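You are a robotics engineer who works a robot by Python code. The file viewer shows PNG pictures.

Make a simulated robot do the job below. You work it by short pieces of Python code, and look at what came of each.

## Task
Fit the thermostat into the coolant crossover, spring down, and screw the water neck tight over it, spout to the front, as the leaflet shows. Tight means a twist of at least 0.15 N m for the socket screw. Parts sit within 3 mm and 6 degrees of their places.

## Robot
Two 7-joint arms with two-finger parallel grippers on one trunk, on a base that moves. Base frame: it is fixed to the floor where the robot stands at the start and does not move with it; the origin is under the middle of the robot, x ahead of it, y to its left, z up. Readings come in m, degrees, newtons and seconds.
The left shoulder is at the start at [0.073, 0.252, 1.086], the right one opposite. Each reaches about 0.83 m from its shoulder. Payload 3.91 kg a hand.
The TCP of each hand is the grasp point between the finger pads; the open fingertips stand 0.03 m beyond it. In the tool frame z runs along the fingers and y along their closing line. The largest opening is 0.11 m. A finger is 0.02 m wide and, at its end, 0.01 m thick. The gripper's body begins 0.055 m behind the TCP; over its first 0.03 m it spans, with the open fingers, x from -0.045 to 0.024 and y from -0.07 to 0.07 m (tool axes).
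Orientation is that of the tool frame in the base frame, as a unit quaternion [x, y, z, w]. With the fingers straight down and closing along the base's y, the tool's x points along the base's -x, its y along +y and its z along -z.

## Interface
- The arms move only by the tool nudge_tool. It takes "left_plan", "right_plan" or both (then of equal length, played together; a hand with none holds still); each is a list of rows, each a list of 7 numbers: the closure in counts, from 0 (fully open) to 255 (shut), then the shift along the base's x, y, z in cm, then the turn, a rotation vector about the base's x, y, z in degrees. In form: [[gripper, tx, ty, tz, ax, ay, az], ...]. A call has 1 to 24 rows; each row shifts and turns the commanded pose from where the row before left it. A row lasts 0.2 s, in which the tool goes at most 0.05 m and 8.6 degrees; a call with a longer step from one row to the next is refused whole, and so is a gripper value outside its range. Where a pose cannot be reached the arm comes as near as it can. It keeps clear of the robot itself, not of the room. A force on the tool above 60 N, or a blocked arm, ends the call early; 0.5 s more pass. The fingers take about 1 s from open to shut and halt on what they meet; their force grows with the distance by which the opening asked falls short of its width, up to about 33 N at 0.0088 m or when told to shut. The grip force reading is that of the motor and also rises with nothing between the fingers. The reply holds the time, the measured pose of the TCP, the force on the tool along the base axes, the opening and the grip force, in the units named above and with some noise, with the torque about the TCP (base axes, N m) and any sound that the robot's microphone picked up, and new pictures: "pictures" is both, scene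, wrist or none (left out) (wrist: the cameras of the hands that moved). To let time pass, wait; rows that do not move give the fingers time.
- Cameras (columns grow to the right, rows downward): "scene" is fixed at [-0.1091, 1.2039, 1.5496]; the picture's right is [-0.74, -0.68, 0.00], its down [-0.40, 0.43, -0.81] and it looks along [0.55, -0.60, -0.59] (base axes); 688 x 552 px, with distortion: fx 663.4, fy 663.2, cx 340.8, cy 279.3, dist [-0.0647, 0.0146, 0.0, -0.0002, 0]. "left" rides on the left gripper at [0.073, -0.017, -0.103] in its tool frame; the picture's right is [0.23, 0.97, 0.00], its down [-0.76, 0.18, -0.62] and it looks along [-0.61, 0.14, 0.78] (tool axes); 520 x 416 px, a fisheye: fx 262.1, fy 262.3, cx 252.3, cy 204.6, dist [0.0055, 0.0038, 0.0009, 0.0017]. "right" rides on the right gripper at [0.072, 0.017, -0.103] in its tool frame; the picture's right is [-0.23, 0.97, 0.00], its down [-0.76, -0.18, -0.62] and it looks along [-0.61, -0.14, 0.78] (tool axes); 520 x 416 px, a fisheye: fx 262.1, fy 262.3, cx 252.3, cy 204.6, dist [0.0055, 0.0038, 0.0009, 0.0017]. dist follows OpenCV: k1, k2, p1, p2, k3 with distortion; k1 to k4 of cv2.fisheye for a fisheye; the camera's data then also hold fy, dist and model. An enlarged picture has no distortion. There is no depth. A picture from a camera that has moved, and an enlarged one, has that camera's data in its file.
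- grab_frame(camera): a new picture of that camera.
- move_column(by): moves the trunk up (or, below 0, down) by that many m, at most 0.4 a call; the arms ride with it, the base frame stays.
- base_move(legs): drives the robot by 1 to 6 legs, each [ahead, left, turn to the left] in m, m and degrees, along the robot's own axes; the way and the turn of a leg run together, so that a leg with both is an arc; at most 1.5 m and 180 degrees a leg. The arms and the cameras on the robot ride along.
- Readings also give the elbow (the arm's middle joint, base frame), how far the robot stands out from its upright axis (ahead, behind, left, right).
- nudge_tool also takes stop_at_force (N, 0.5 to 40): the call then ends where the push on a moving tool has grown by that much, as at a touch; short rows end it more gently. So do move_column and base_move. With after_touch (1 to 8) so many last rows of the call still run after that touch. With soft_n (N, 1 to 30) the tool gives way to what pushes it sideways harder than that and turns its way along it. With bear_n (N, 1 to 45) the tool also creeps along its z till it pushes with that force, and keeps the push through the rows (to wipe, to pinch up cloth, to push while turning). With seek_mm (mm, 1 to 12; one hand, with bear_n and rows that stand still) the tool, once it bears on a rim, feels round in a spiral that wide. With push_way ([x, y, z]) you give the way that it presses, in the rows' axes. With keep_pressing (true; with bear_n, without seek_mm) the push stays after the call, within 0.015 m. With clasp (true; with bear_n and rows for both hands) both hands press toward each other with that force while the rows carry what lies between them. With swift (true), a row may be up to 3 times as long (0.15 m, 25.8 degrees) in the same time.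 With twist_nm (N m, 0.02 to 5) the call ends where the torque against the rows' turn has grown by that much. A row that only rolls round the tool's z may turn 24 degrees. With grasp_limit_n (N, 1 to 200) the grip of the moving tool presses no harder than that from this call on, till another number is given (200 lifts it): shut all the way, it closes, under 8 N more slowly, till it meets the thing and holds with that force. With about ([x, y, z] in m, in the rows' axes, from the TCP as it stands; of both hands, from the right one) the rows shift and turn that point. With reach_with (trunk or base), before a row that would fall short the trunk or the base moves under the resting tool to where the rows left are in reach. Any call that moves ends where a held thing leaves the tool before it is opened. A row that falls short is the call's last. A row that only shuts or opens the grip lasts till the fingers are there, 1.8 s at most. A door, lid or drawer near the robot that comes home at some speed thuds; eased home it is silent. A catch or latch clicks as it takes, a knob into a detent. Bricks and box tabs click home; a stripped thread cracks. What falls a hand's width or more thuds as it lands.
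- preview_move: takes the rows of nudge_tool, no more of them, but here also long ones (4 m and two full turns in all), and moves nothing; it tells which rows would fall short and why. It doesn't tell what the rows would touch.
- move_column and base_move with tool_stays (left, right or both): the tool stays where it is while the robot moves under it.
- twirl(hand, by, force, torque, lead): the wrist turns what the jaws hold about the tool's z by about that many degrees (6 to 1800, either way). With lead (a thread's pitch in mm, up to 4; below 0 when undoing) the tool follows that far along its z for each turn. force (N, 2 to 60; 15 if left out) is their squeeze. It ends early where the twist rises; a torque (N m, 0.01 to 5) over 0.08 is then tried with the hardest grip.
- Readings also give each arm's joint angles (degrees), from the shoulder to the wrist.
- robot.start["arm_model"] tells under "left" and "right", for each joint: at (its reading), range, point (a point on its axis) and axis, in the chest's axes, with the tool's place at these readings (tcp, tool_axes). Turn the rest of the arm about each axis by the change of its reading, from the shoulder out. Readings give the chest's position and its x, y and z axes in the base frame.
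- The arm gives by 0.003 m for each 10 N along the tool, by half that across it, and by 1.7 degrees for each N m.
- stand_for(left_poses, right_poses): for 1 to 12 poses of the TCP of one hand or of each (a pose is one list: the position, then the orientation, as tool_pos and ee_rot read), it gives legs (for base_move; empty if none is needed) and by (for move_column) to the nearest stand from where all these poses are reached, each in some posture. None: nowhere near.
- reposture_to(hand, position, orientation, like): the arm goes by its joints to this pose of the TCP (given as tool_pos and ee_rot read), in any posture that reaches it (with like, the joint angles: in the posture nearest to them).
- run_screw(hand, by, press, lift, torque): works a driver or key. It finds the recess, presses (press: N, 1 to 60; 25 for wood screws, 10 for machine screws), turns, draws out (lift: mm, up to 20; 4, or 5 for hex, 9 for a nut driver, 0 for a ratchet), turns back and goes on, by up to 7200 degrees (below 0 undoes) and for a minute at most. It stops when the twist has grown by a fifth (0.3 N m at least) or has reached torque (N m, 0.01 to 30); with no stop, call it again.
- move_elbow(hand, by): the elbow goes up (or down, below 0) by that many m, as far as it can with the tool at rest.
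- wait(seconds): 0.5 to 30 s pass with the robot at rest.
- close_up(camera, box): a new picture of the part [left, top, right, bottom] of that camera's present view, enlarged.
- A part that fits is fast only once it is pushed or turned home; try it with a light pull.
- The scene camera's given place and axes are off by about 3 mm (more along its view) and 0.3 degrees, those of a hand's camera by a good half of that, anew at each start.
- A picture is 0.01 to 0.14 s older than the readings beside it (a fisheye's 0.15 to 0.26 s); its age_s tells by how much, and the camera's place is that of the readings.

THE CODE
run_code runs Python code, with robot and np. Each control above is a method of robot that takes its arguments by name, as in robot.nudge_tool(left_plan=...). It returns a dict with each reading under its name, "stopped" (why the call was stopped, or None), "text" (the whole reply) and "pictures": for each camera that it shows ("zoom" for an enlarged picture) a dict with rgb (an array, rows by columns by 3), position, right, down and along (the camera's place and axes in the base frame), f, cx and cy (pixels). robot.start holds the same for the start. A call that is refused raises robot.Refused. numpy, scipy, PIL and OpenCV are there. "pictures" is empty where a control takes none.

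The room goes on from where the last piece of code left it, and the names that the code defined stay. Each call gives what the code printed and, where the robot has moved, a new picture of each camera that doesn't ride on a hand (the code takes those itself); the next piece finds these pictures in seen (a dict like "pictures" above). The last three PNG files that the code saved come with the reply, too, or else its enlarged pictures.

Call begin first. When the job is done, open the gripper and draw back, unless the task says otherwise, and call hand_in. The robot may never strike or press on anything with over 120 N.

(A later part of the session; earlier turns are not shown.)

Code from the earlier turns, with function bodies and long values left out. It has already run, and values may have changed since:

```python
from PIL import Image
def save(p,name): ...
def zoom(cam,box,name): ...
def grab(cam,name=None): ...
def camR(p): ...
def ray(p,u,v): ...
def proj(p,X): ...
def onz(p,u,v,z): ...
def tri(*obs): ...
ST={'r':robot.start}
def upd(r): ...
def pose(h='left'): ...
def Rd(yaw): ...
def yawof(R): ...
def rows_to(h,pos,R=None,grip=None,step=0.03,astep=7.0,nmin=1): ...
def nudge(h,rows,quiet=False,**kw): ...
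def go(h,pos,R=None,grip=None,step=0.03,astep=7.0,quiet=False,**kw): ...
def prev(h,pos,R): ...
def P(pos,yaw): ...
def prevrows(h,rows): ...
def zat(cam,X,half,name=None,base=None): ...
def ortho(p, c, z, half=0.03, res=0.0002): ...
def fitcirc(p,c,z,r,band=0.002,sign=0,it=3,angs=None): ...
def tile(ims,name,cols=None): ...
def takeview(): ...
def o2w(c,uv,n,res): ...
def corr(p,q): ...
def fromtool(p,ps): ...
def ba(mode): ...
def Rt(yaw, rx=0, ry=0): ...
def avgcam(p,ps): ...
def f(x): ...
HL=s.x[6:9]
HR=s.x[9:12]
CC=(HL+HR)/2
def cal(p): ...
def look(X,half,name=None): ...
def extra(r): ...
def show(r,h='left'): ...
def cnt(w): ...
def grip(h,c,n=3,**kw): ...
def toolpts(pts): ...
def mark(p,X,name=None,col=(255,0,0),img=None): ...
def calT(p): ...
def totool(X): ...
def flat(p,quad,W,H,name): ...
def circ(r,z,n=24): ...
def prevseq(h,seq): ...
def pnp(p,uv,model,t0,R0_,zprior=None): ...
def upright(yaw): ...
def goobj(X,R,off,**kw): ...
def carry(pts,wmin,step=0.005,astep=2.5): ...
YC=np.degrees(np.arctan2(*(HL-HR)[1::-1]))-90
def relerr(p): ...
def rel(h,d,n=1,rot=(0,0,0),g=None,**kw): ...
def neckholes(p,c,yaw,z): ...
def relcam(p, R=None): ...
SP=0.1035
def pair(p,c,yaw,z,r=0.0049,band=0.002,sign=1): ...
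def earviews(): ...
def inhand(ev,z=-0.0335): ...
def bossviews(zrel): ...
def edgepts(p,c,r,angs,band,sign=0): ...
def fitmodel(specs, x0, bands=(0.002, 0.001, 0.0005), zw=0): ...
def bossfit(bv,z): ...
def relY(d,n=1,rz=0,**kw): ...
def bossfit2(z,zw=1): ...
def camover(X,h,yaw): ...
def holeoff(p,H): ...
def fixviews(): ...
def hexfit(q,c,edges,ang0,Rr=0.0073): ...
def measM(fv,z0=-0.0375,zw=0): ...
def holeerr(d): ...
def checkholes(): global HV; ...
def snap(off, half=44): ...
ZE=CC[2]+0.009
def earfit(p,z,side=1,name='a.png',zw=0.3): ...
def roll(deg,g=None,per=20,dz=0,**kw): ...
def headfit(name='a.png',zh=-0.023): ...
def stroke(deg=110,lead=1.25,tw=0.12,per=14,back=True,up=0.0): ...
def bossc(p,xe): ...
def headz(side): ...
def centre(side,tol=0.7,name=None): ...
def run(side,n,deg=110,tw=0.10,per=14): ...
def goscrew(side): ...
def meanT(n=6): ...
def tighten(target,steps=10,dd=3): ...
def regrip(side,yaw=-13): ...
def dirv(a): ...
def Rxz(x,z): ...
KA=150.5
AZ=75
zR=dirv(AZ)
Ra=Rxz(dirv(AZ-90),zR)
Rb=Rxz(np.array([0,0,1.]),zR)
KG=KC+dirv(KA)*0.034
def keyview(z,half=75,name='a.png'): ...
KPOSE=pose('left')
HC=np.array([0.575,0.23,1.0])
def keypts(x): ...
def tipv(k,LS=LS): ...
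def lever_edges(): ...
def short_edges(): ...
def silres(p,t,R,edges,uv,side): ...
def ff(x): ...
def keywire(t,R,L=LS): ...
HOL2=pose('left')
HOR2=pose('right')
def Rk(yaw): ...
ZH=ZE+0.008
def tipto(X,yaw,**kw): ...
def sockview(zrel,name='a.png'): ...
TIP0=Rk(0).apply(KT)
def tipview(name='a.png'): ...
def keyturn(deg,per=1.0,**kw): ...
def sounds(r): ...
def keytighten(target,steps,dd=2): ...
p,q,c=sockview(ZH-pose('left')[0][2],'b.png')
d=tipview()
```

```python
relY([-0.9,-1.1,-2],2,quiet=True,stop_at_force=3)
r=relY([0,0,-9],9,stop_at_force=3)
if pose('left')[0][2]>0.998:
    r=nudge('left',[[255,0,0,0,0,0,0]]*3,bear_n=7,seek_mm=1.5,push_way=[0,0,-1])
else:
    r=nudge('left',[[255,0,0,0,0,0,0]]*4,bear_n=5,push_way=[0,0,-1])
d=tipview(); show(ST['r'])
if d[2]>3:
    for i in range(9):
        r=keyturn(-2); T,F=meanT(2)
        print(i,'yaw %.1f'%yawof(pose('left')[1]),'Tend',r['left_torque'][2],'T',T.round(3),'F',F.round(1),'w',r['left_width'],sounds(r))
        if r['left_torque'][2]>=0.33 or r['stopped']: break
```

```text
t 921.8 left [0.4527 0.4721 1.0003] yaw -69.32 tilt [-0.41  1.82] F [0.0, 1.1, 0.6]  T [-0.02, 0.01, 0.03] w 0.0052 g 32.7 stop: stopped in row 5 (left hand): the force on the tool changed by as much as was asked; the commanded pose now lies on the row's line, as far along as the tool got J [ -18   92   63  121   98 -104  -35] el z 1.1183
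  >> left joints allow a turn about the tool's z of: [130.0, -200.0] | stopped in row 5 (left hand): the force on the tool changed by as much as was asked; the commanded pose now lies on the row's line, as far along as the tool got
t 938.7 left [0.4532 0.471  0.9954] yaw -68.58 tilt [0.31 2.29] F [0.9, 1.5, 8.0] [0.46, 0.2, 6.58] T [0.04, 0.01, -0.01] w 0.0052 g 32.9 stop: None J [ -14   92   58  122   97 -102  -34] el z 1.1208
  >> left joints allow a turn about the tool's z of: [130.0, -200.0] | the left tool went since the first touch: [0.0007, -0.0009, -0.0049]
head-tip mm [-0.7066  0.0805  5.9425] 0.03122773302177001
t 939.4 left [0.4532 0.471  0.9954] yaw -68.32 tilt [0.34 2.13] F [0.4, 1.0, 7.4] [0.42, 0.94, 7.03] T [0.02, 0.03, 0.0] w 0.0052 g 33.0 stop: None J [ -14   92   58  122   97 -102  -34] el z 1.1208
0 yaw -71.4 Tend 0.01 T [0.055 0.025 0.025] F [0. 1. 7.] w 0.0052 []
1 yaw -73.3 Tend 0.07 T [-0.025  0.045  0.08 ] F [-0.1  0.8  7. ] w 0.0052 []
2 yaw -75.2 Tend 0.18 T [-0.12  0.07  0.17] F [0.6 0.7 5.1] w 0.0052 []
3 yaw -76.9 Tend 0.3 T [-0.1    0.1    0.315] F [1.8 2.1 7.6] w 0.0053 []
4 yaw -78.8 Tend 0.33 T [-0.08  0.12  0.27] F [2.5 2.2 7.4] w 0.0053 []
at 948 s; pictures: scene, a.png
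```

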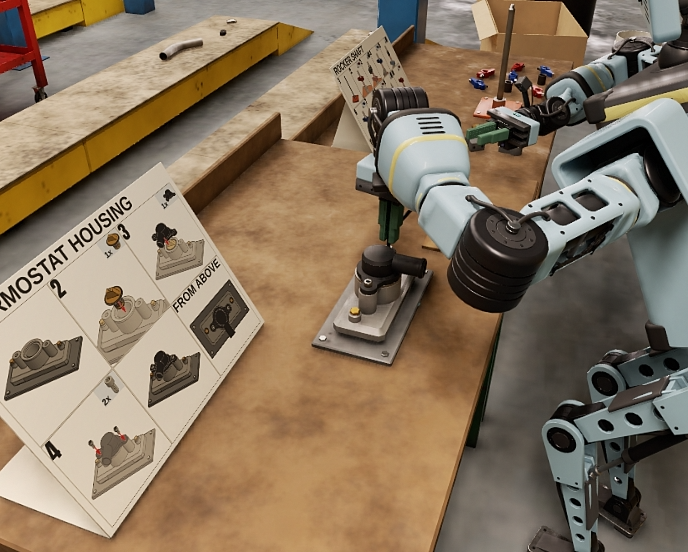

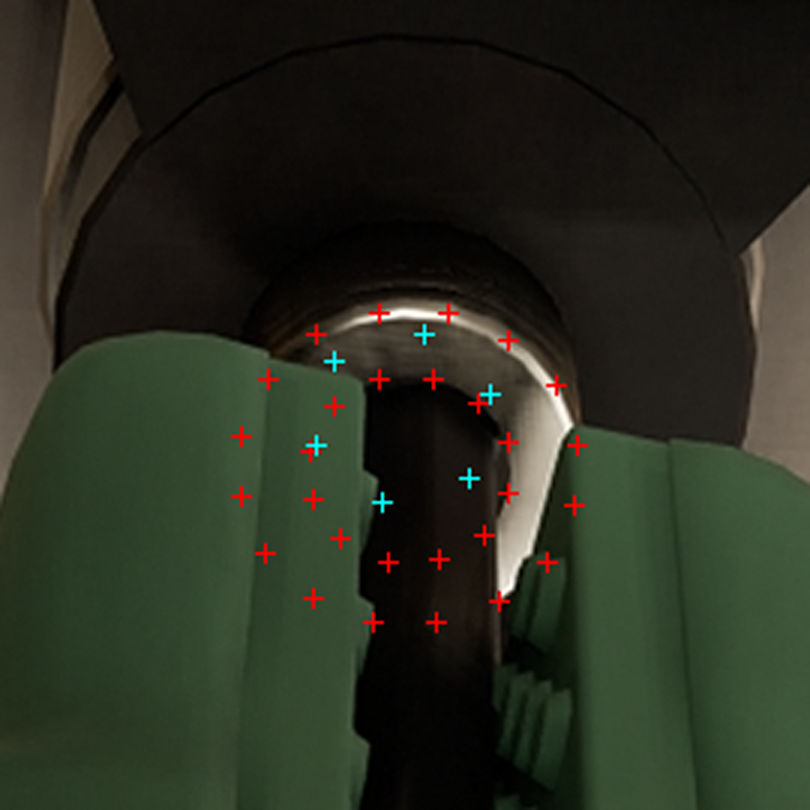

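```python
for i in range(5):
    r=keyturn(1.5); T,F=meanT(2); print('yaw %.1f'%yawof(pose('left')[1]),T.round(3),F.round(1))
    if T[2]<0.06: break
r=rel('left',[0.3,0.3,3],3,quiet=True); r=rel('left',[0,0,8],6,stop_at_force=12)
r=rel('left',[0,0,20],5,quiet=True)
ok=carry([([0.53,0.38,1.03],Rk(-85)),(HOL2[0]+[0,0,0.001],Rk(-105))],0.004,step=0.006,astep=3)
upd(robot.wait(seconds=0.7))
zat('right',HC-zR*0.06,60,'a.png'); zat('scene',HC-zR*0.07,60,'c.png');
```

```text
yaw -77.8 [-0.075  0.02   0.165] [3.7 0.2 4.5]
yaw -76.2 [0.03  0.035 0.015] [-0.3  1.   7.4]
t 953.4 left [0.4524 0.469  1.0035] yaw -76.21 tilt [0.79 1.56] F [-0.6, -0.6, -0.9]  T [0.0, 0.0, 0.04] w 0.0054 g 32.6 stop: None J [ -13   92   58  122   98 -103  -42] el z 1.1226
  >> left joints allow a turn about the tool's z of: [130.0, -210.0]
t 959.1 left [0.5318 0.3805 1.0303] yaw -85.21 tilt [-0.64  1.84] F [-0.3, 0.3, -0.2]  T [-0.02, 0.0, -0.01] w 0.0054 g 33.7 stop: None J [-18 117  60 111 109 -94 -42] el z 1.2018
  >> left joints allow a turn about the tool's z of: [130.0, -230.0]
t 965.4 left [0.5737 0.2255 1.0157] yaw -104.80 tilt [0.73 1.87] F [0.0, 0.2, 0.1]  T [0.01, 0.01, 0.01] w 0.0054 g 33.2 stop: None J [-25 141  66 104 114 -84 -46] el z 1.2306
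  >> left joints allow a turn about the tool's z of: [130.0, -220.0]
at 966 s; pictures: scene, a.png, c.png
```

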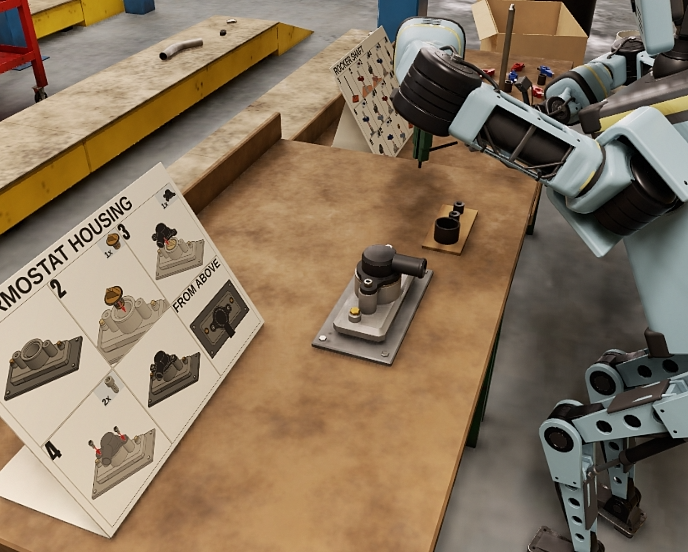

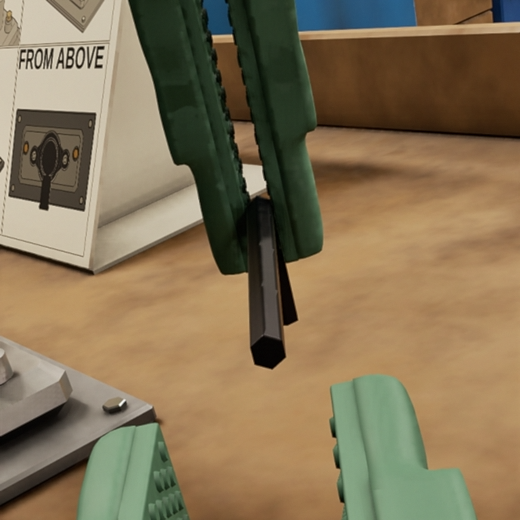

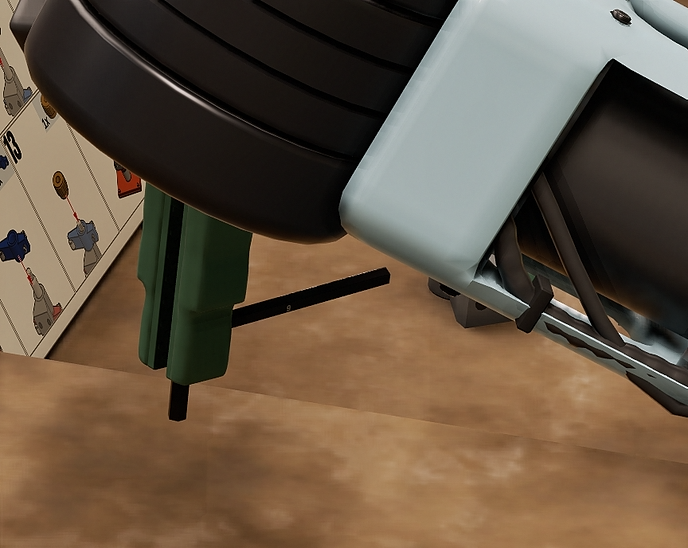

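```python
go('right',HOR2[0]-zR*0.002,Rb,step=0.006,stop_at_force=3)
upd(robot.wait(seconds=0.7))
b=zat('right',HC-zR*0.07,55); tr,RR=pose('right'); w=ST['r']['right_width']
mark(b,tr+RR.apply([[0,0,0.005],[0,0,0.03],[0,0,0.06],[0.01,w/2,0.03],[0.01,-w/2,0.03]]),'a.png'); zat('scene',HC-zR*0.07,45,'c.png');
```

```text
t 969.2 right [0.5481 0.1355 1.0003] yaw -105.11 tilt [14.94 55.31] F [-0.3, 0.3, 0.3]  T [0.01, 0.03, 0.01] w 0.0238 g 0.1 stop: None J [ 121   26 -106  114  -50  -20  -44] el z 1.0796
  >> right joints allow a turn about the tool's z of: [360.0, -170.0]
at 970 s; pictures: scene, a.png, c.png
```

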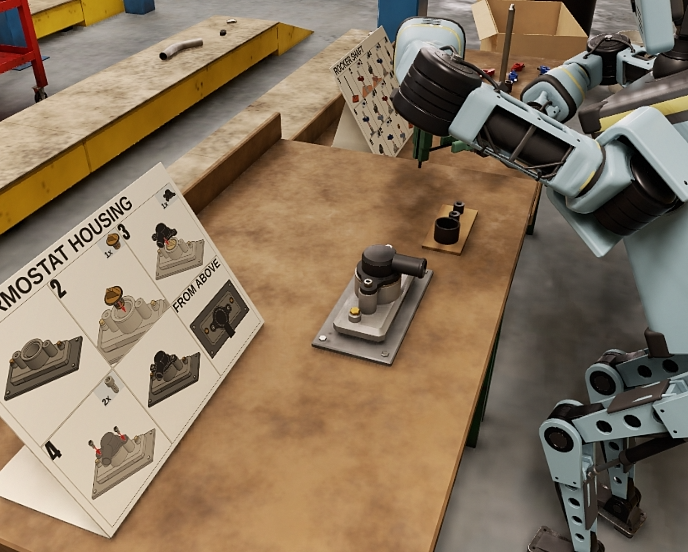

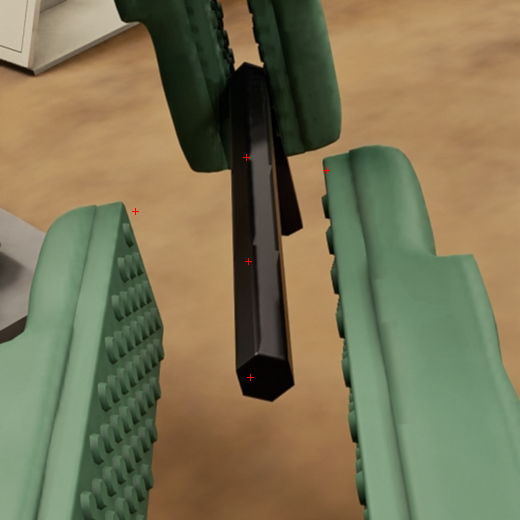

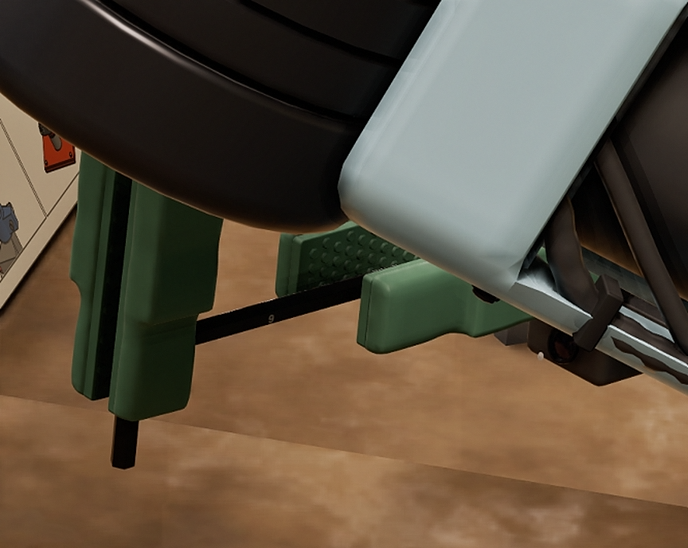

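```python
rel('right',RR.apply([0,2.4,0]),2)
r=nudge('right',[[255,0,0,0,0,0,0]]*3); show(r,'left')
if r['right_grasp_force']>25 and 0.003<r['right_width']<0.008:
    r=nudge('left',[[cnt(0.024),0,0,0,0,0,0]]*2)
    rel('left',[0,0,65],8)
    go('right',None,Ra,astep=4)
    go('left',HC+[0,0,0.085],Rd(AZ-60),step=0.01,astep=7)
    go('left',HC-zR*0.035+[0,0,0.08],Rd(AZ),step=0.01,astep=6)
    go('left',HC-zR*0.035+[0,0,0.05],Rd(AZ),step=0.006,stop_at_force=3)
    p,q=keyview(1.003-pose('left')[0][2],85); show(ST['r'],'right'); zat('scene',HC-zR*0.05,45,'c.png');
```

```text
t 970.5 right [0.5511 0.1349 0.9996] yaw -105.17 tilt [15.  55.3] F [-0.8, -0.1, 0.6]  T [0.02, 0.01, -0.02] w 0.0238 g 0.1 stop: None J [ 120   26 -105  114  -51  -19  -44] el z 1.0741
  >> right joints allow a turn about the tool's z of: [360.0, -170.0]
t 971.7 right [0.5509 0.134  1.0002] yaw -104.70 tilt [14.54 55.42] F [-1.2, 0.3, -0.6] [-1.09, 0.06, 0.35] T [0.0, 0.01, 0.19] w 0.0049 g 33.5 stop: None J [ 120   26 -105  114  -51  -19  -44] el z 1.0767
  >> right joints allow a turn about the tool's z of: [360.0, -170.0]
t 971.7 left [0.5738 0.2256 1.0154] yaw -104.96 tilt [0.67 1.96] F [1.5, 0.4, -0.9] [1.01, -0.05, -0.76] T [0.01, -0.01, -0.04] w 0.0054 g 32.9 stop: None J [-25 141  66 104 113 -84 -46] el z 1.2292
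  >> right joints allow a turn about the tool's z of: [360.0, -170.0]
t 972.5 left [0.5734 0.2259 1.0159] yaw -104.96 tilt [0.67 1.96] F [0.4, -0.4, 0.1] [0.38, 0.08, -0.07] T [0.0, 0.01, -0.02] w 0.0242 g 0.1 stop: None J [-25 141  66 105 113 -84 -46] el z 1.2334
  >> left joints allow a turn about the tool's z of: [130.0, -220.0]
t 974.6 left [0.5741 0.2259 1.0812] yaw -104.96 tilt [0.67 1.96] F [-0.2, -0.4, 0.0]  T [0.0, -0.01, -0.02] w 0.0242 g 0.0 stop: None J [-20 142  69  99 119 -92 -49] el z 1.2536
  >> left joints allow a turn about the tool's z of: [130.0, -220.0]
t 979.5 right [0.5508 0.1333 1.0015] yaw -7.47 tilt [14.77 55.36] F [-0.1, 0.1, 0.5]  T [0.01, 0.01, -0.02] w 0.0049 g 33.1 stop: None J [105  28 -88 114 -14 -11  -1] el z 1.0057
  >> right joints allow a turn about the tool's z of: [300.0, -260.0]
t 983.4 left [0.5761 0.2299 1.0852] yaw 15.17 tilt [-0.14  0.21] F [-0.1, 0.4, -0.1]  T [0.03, -0.01, -0.02] w 0.0242 g 0.0 stop: None J [-16 143  63  98 123 -88  67] el z 1.2702
  >> left joints allow a turn about the tool's z of: [250.0, -110.0]
t 985.7 left [0.5666 0.195  1.0806] yaw 75.05 tilt [-0.14  0.18] F [0.8, 0.0, 0.6]  T [-0.01, -0.01, -0.01] w 0.0242 g 0.0 stop: None J [-17 146  65  99 124 -86 132] el z 1.2774
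  >> left joints allow a turn about the tool's z of: [310.0, -40.0]
t 987.4 left [0.5662 0.1968 1.0487] yaw 74.89 tilt [ 0.23 -0.11] F [-0.2, 0.1, 0.4]  T [0.01, -0.01, 0.03] w 0.0242 g 0.2 stop: None J [-20 145  64 103 121 -83 134] el z 1.2632
  >> left joints allow a turn about the tool's z of: [310.0, -40.0]
t 988.1 right [0.551  0.1335 1.0012] yaw -70.91 tilt [14.77 55.36] F [-0.2, -0.7, 0.5] [0.15, -0.01, 0.04] T [0.01, 0.05, -0.01] w 0.0049 g 33.0 stop: None J [105  28 -89 114 -14 -11  -1] el z 1.0048
at 988 s; pictures: scene, a.png, c.png
```

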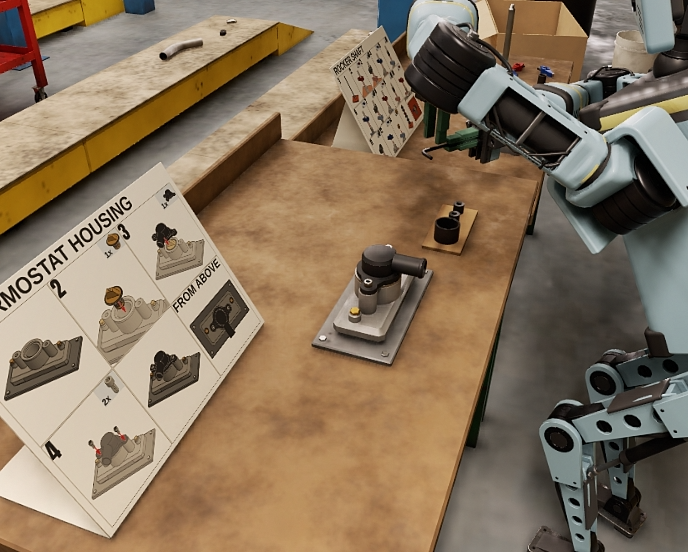

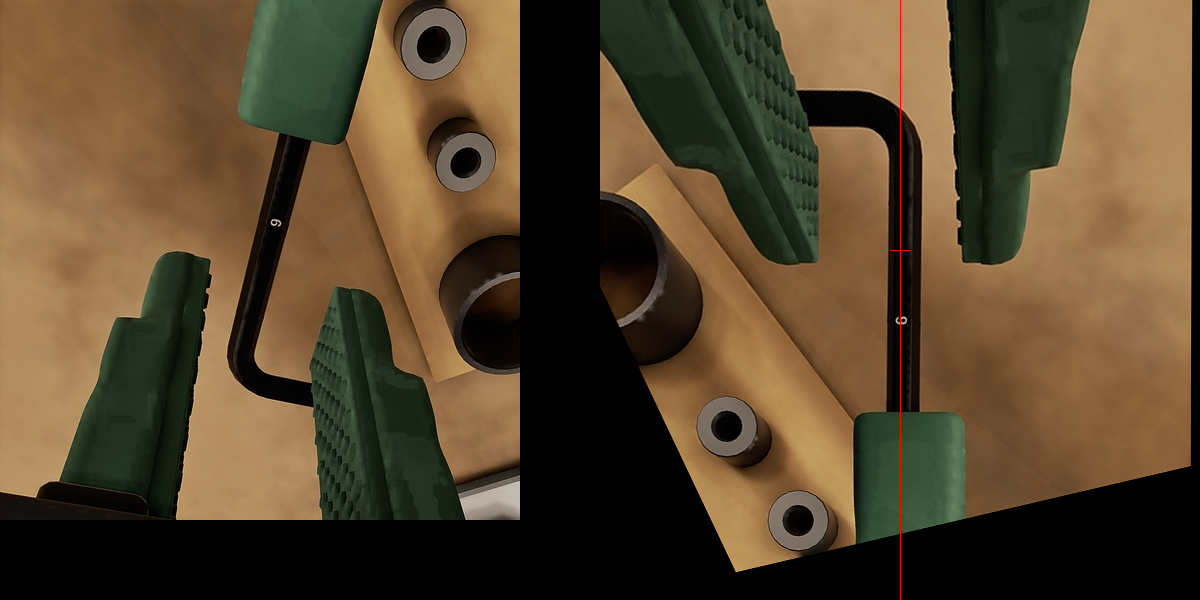

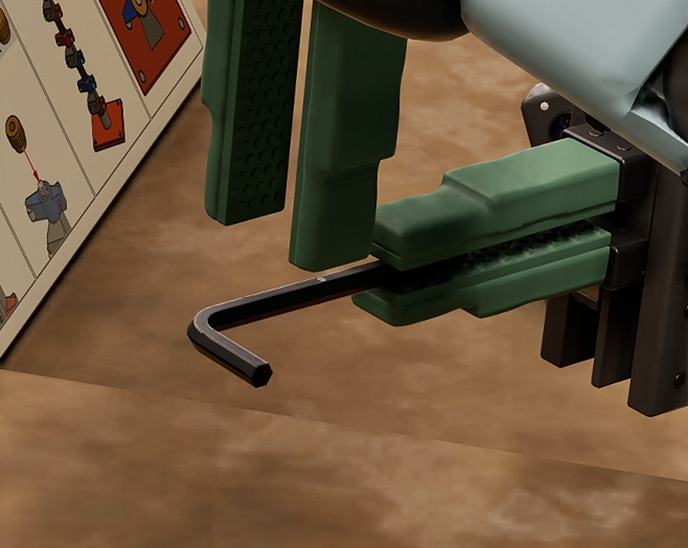

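```python
relY([-2,-0.7,(1.0265-pose('left')[0][2])*1e3],6,-0.4,stop_at_force=3)
upd(robot.wait(seconds=0.7)); a=zat('right',HC-zR*0.04,50); b=zat('scene',HC-zR*0.05,45); tile([a['rgb'],b['rgb']],'a.png')
```

```text
t 989.8 left [0.5645 0.1952 1.027 ] yaw 74.47 tilt [ 0.07 -0.09] F [-0.8, -0.3, 0.4]  T [-0.04, -0.02, -0.05] w 0.0242 g 0.1 stop: None J [-21 145  63 105 119 -80 134] el z 1.2537
  >> left joints allow a turn about the tool's z of: [310.0, -40.0]
at 991 s; pictures: scene, a.png
```

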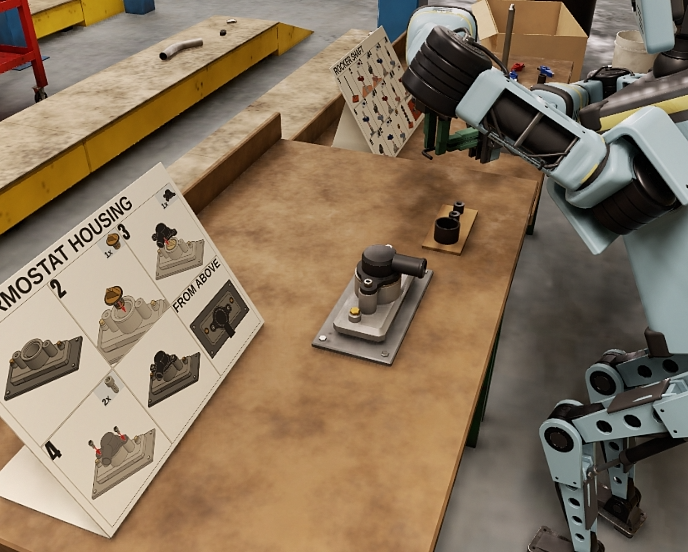

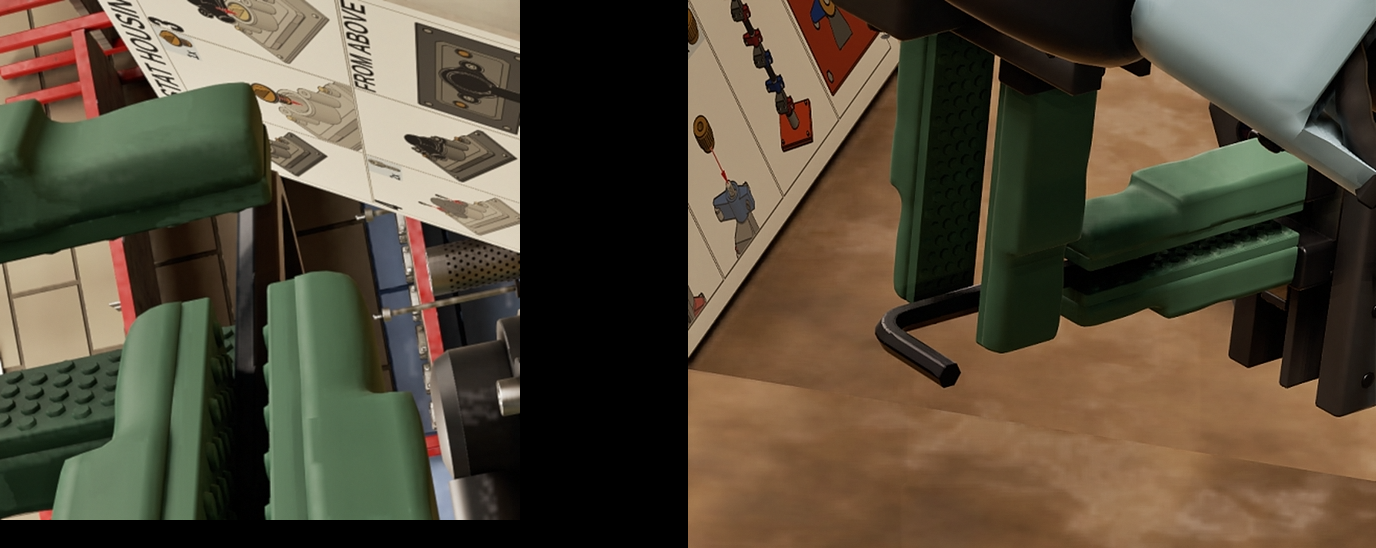

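```python
r=nudge('left',[[255,0,0,0,0,0,0]]*3); show(r,'right')
a=zat('scene',HC-zR*0.05,45)
if r['left_grasp_force']>25 and 0.004<r['left_width']<0.008:
    r=nudge('right',[[cnt(0.024),0,0,0,0,0,0]]*2); show(r,'left')
    rel('right',-zR*60,10)
p,q=keyview(-0.023,85); b=zat('scene',HC-zR*0.05,45); tile([a['rgb'],b['rgb']],'c.png')
```

```text
t 991.7 left [0.5647 0.195  1.0271] yaw 74.47 tilt [ 0.23 -0.11] F [2.0, -0.3, -0.4] [1.5, -0.5, 0.11] T [-0.03, -0.01, 0.06] w 0.006 g 33.1 stop: None J [-21 145  63 105 119 -80 134] el z 1.2537
  >> left joints allow a turn about the tool's z of: [310.0, -40.0]
t 991.7 right [0.5505 0.1336 1.0012] yaw -70.83 tilt [14.62 55.4 ] F [-2.1, 0.8, -0.1] [-1.21, 0.25, 0.03] T [-0.04, -0.02, 0.1] w 0.0049 g 33.3 stop: None J [105  28 -88 114 -14 -11  -1] el z 1.0074
  >> left joints allow a turn about the tool's z of: [310.0, -40.0]
t 992.5 right [0.5513 0.1332 1.0012] yaw -70.83 tilt [14.62 55.4 ] F [-0.3, -0.5, 0.2] [-0.59, 0.15, -0.11] T [0.0, -0.02, 0.0] w 0.0242 g 0.0 stop: None J [105  28 -88 114 -14 -10  -1] el z 1.004
  >> right joints allow a turn about the tool's z of: [300.0, -260.0]
t 992.5 left [0.5643 0.1951 1.027 ] yaw 74.47 tilt [ 0.07 -0.09] F [0.3, 0.8, 0.4] [0.59, -0.24, -0.07] T [0.02, -0.02, 0.0] w 0.006 g 32.5 stop: None J [-21 145  63 105 119 -80 134] el z 1.2537
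  >> right joints allow a turn about the tool's z of: [300.0, -260.0]
t 995.0 right [0.5363 0.0782 1.0002] yaw -70.83 tilt [14.62 55.4 ] F [-0.6, 0.5, -0.1]  T [0.02, -0.05, -0.02] w 0.0242 g 0.0 stop: None J [104  38 -87 122 -14  -8  -1] el z 1.0053
  >> right joints allow a turn about the tool's z of: [300.0, -250.0]
at 996 s; pictures: scene, a.png, c.png
```

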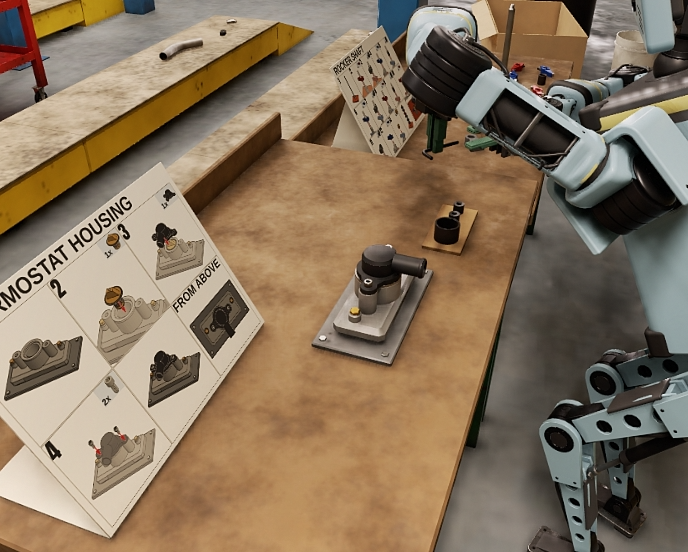

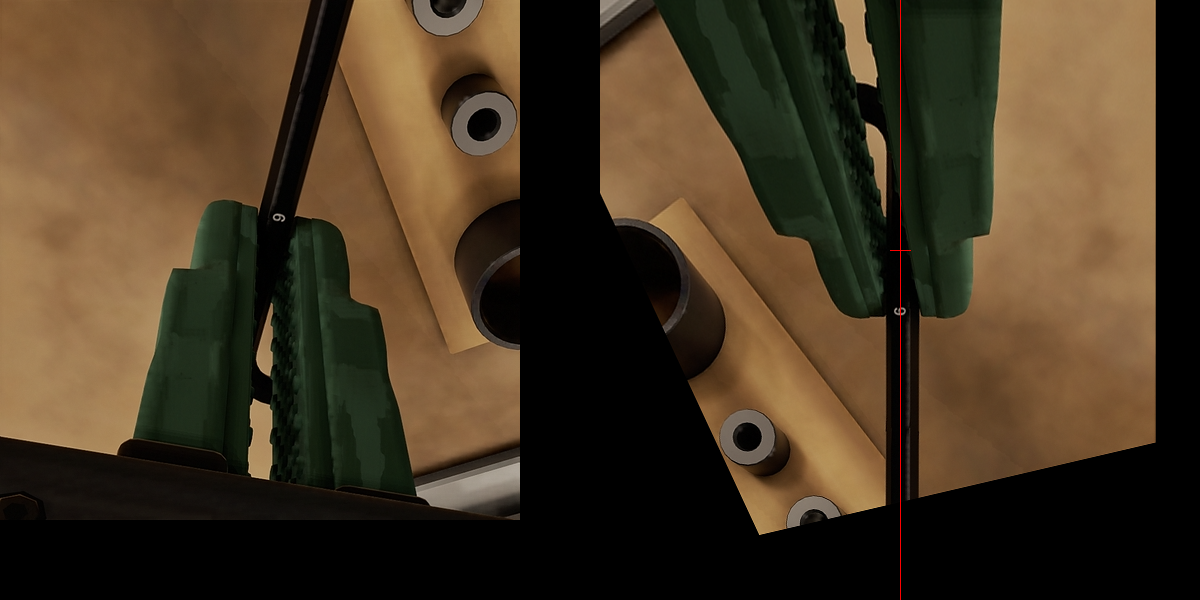

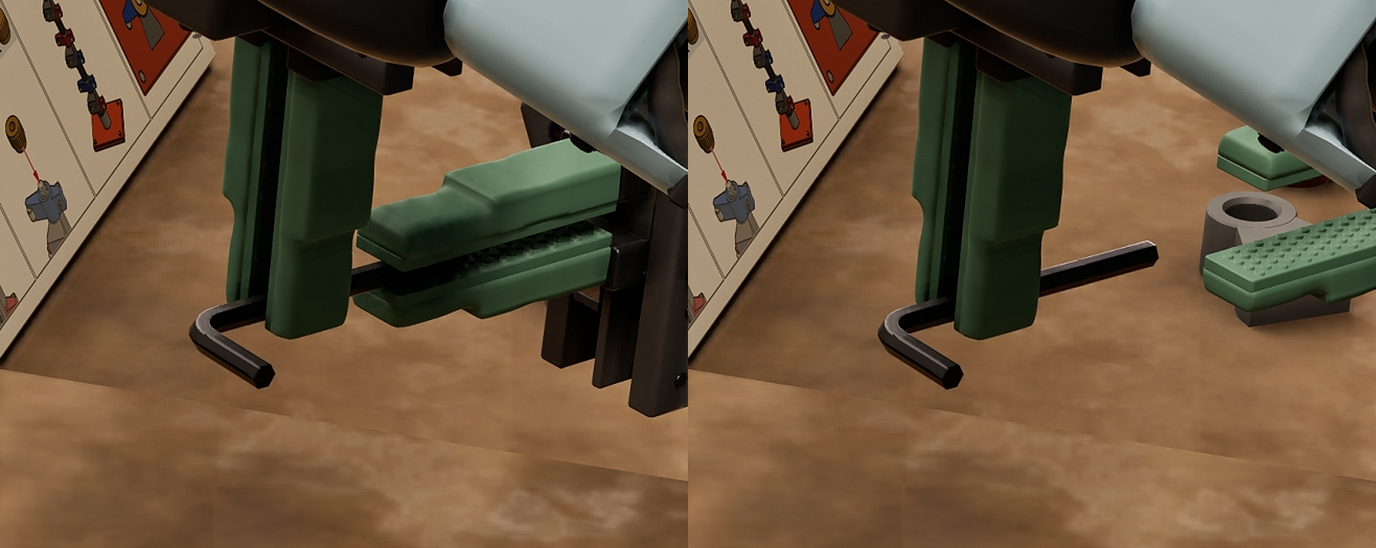

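```python
KD=KPOSE[0]-dirv(KA)*0.003
ok=carry([([0.60,0.26,1.02],Rd(AZ)),([0.62,0.30,0.94],Rd(AZ)),([0.63,0.42,0.925],Rd(20)),([KD[0],KD[1],0.905],Rd(-30))],0.004,step=0.006,astep=3)
if ok:
    r=rel('left',[0,0,-22],18,stop_at_force=3)
    zat('scene',KG+[0,0,0.01],50,'b.png');
```

```text
t 998.5 left [0.601  0.2595 1.0202] yaw 74.89 tilt [ 0.14 -0.18] F [-0.1, -0.3, 0.3]  T [-0.01, 0.03, 0.01] w 0.006 g 32.8 stop: None J [-23 139  60  98 116 -83 124] el z 1.232
  >> left joints allow a turn about the tool's z of: [300.0, -50.0]
t 1002.2 left [0.6203 0.2985 0.9412] yaw 74.89 tilt [-0.21  0.27] F [-0.1, 0.2, 0.3]  T [0.01, 0.01, -0.05] w 0.006 g 32.6 stop: None J [-29 137  55  97 110 -75 119] el z 1.2005
  >> left joints allow a turn about the tool's z of: [290.0, -60.0]
t 1006.8 left [0.6311 0.4219 0.9235] yaw 20.40 tilt [-0.16 -0.38] F [-0.1, 0.6, -0.6]  T [0.01, 0.01, -0.01] w 0.006 g 32.5 stop: None J [-33 124  56  89 106 -79  48] el z 1.1634
  >> left joints allow a turn about the tool's z of: [220.0, -140.0]
t 1011.6 left [0.5847 0.5386 0.9071] yaw -29.91 tilt [0. 0.] F [-0.9, 0.9, -0.5]  T [0.01, 0.02, -0.04] w 0.006 g 33.1 stop: None J [-30 110  54  88 100 -82 -16] el z 1.1336
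  >> left joints allow a turn about the tool's z of: [150.0, -190.0]
t 1015.4 left [0.5843 0.5376 0.8897] yaw -29.91 tilt [0. 0.] F [0.4, -0.2, 0.2]  T [0.03, -0.01, 0.01] w 0.006 g 32.9 stop: stopped in row 16 (left hand): the force on the tool changed by as much as was asked; the commanded pose now lies on the row's line, as far along as the tool got J [-32 110  53  88 100 -80 -16] el z 1.1301
  >> left joints allow a turn about the tool's z of: [150.0, -190.0] | stopped in row 16 (left hand): the force on the tool changed by as much as was asked; the commanded pose now lies on the row's line, as far along as the tool got
at 1015 s; pictures: scene, b.png
```

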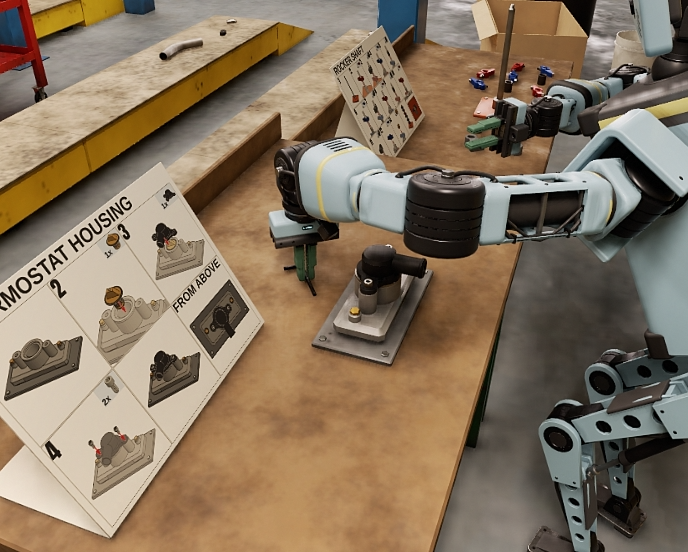

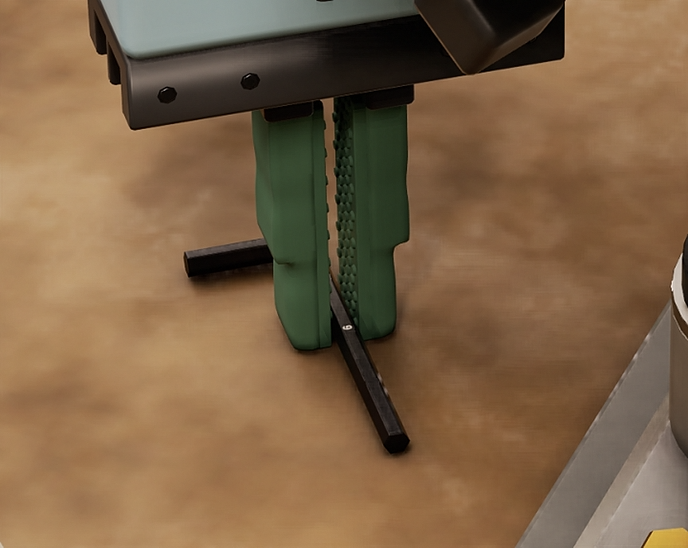

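```python
nudge('left',[[cnt(0.022),0,0,0,0,0,0]]*2)
rel('left',[0,0,40],6,quiet=True)
go('left',[0.57,0.53,1.04],Rd(0),grip=0,step=0.015)
pos,R=camover(CC,1.06,YC); go('left',pos,R,step=0.015)
upd(robot.wait(seconds=1)); Z=look(CC+[0,0,0.01],85)
q=Z; xn,e=fitmodel([(q,[0,-SP/2,0],0.01325,np.arange(-180,40,3),0),(q,[0,SP/2,0],0.01325,np.arange(0,220,3),0)],[CC[0],CC[1],ZE,YC],zw=0.3)
print('neck',xn,'off mm',(xn[:2]-CC[:2])*1e3,'turn',xn[3]-YC,e)
Image.fromarray(ortho(Z,CC,ZE,0.1,0.0003)).save('a.png'); zat('scene',CC+[0,0,0.0],70,'b.png');
```

```text
t 1016.1 left [0.5842 0.5376 0.8897] yaw -29.91 tilt [0. 0.] F [0.9, -0.5, 0.1] [0.03, 0.15, 0.22] T [0.0, 0.01, -0.02] w 0.0218 g 0.1 stop: None J [-32 110  53  88 100 -80 -16] el z 1.1301
  >> left joints allow a turn about the tool's z of: [150.0, -190.0]
t 1019.7 left [0.5697 0.5292 1.0418] yaw 0.11 tilt [-0.23  0.23] F [-0.1, 0.2, -0.2]  T [0.01, 0.0, -0.04] w 0.1099 g 0.2 stop: None J [-14 112  55  86 105 -99  15] el z 1.1776
  >> left joints allow a turn about the tool's z of: [180.0, -160.0]
t 1021.3 left [0.4956 0.5639 1.0579] yaw 21.90 tilt [ 0.54 -0.36] F [0.9, -0.3, -0.6]  T [0.0, -0.01, 0.0] w 0.1099 g 0.1 stop: None J [  -5   98   58   96  100 -110   36] el z 1.132
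  >> left joints allow a turn about the tool's z of: [200.0, -130.0]
neck [ 0.4327  0.5192  0.9434 22.6203] off mm [-0.5423 -0.0566] turn 0.46925093477485547 0.04404713141145308
at 1022 s; pictures: scene, a.png, b.png
```

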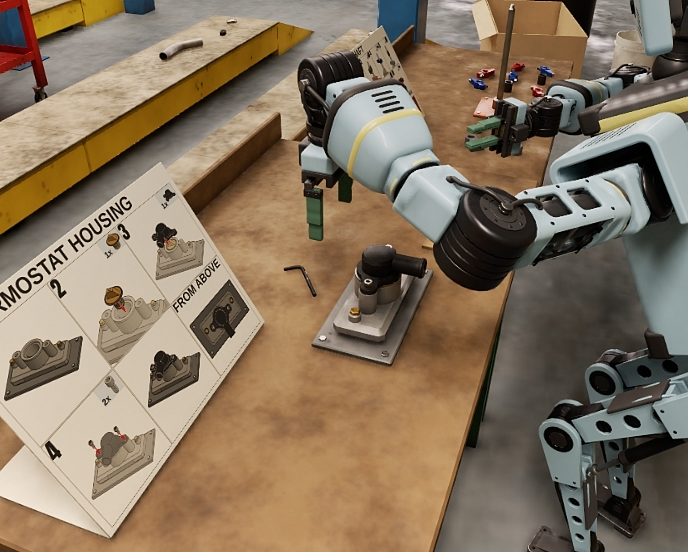

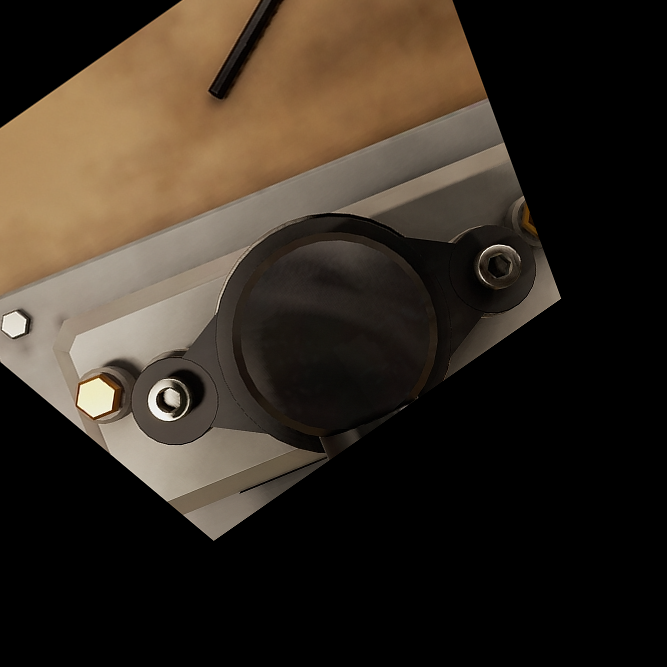

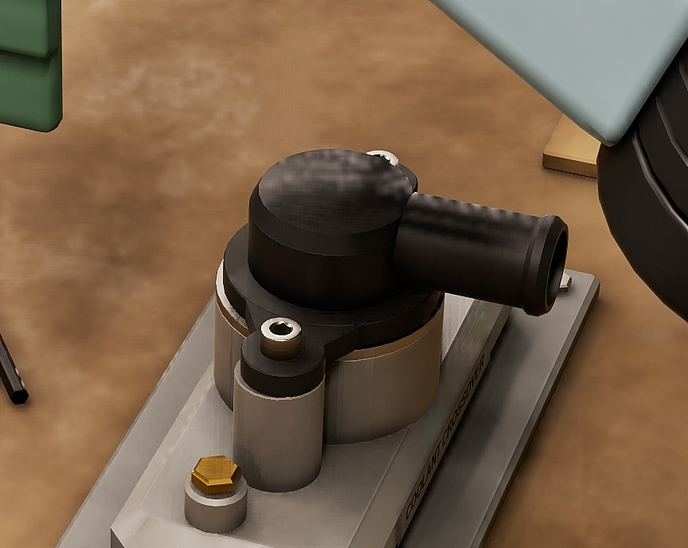

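```python
print(prevseq('left',[([0.52,0.47,1.10],Rd(10)),([0.50,0.46,1.18],Rd(0))]))
go('left',[0.53,0.46,1.09],Rd(10),step=0.015,quiet=True)
r=upd(robot.move_elbow(hand='left',by=0.12))
go('left',[0.50,0.45,1.18],Rd(0),step=0.015)
tr,RR=pose('right'); go('right',tr+[-0.02,-0.02,0.10],RR,grip=0,step=0.015)
upd(robot.wait(seconds=1)); now=grab('scene')
tile([robot.start['pictures']['scene']['rgb'],now['rgb']],'a.png')
```

```text
every row is in reach
t 1028.0 left [0.4971 0.4508 1.1795] yaw -0.00 tilt [ 0.23 -0.11] F [0.0, 0.3, -0.3]  T [-0.01, -0.01, 0.01] w 0.1099 g 0.0 stop: None J [ 26 133  20  94 134 -97  16] el z 1.3141
  >> left joints allow a turn about the tool's z of: [200.0, -160.0]
t 1029.8 right [0.5153 0.0545 1.0981] yaw -97.52 tilt [14.86 55.33] F [-0.1, 0.5, -0.1]  T [0.0, -0.01, -0.01] w 0.1098 g 0.1 stop: None J [125  43 -91 129  -1 -11   4] el z 1.0994
  >> right joints allow a turn about the tool's z of: [280.0, -260.0]
at 1031 s; pictures: scene, a.png
```

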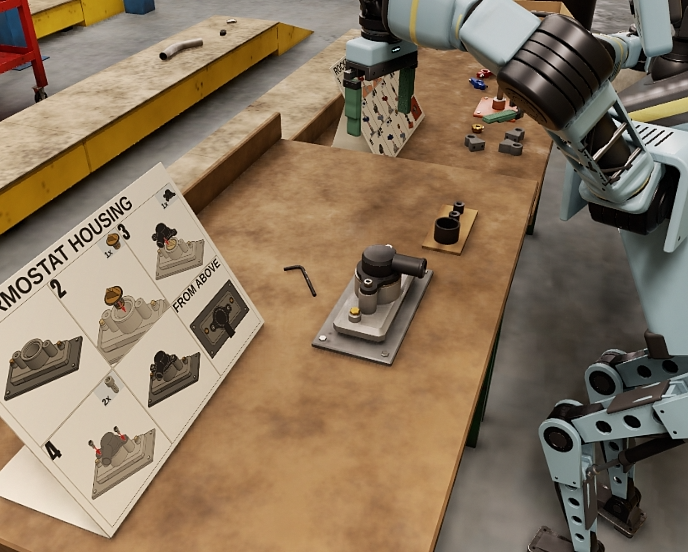

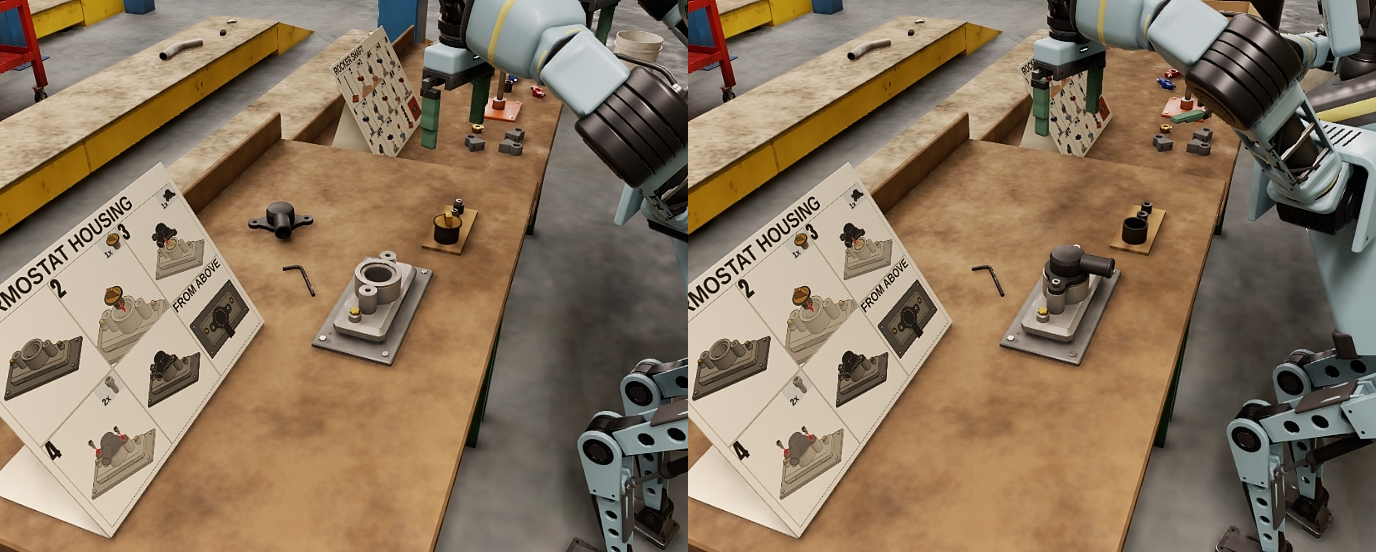

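Request:
hand_in()

```text
Handed in.
```

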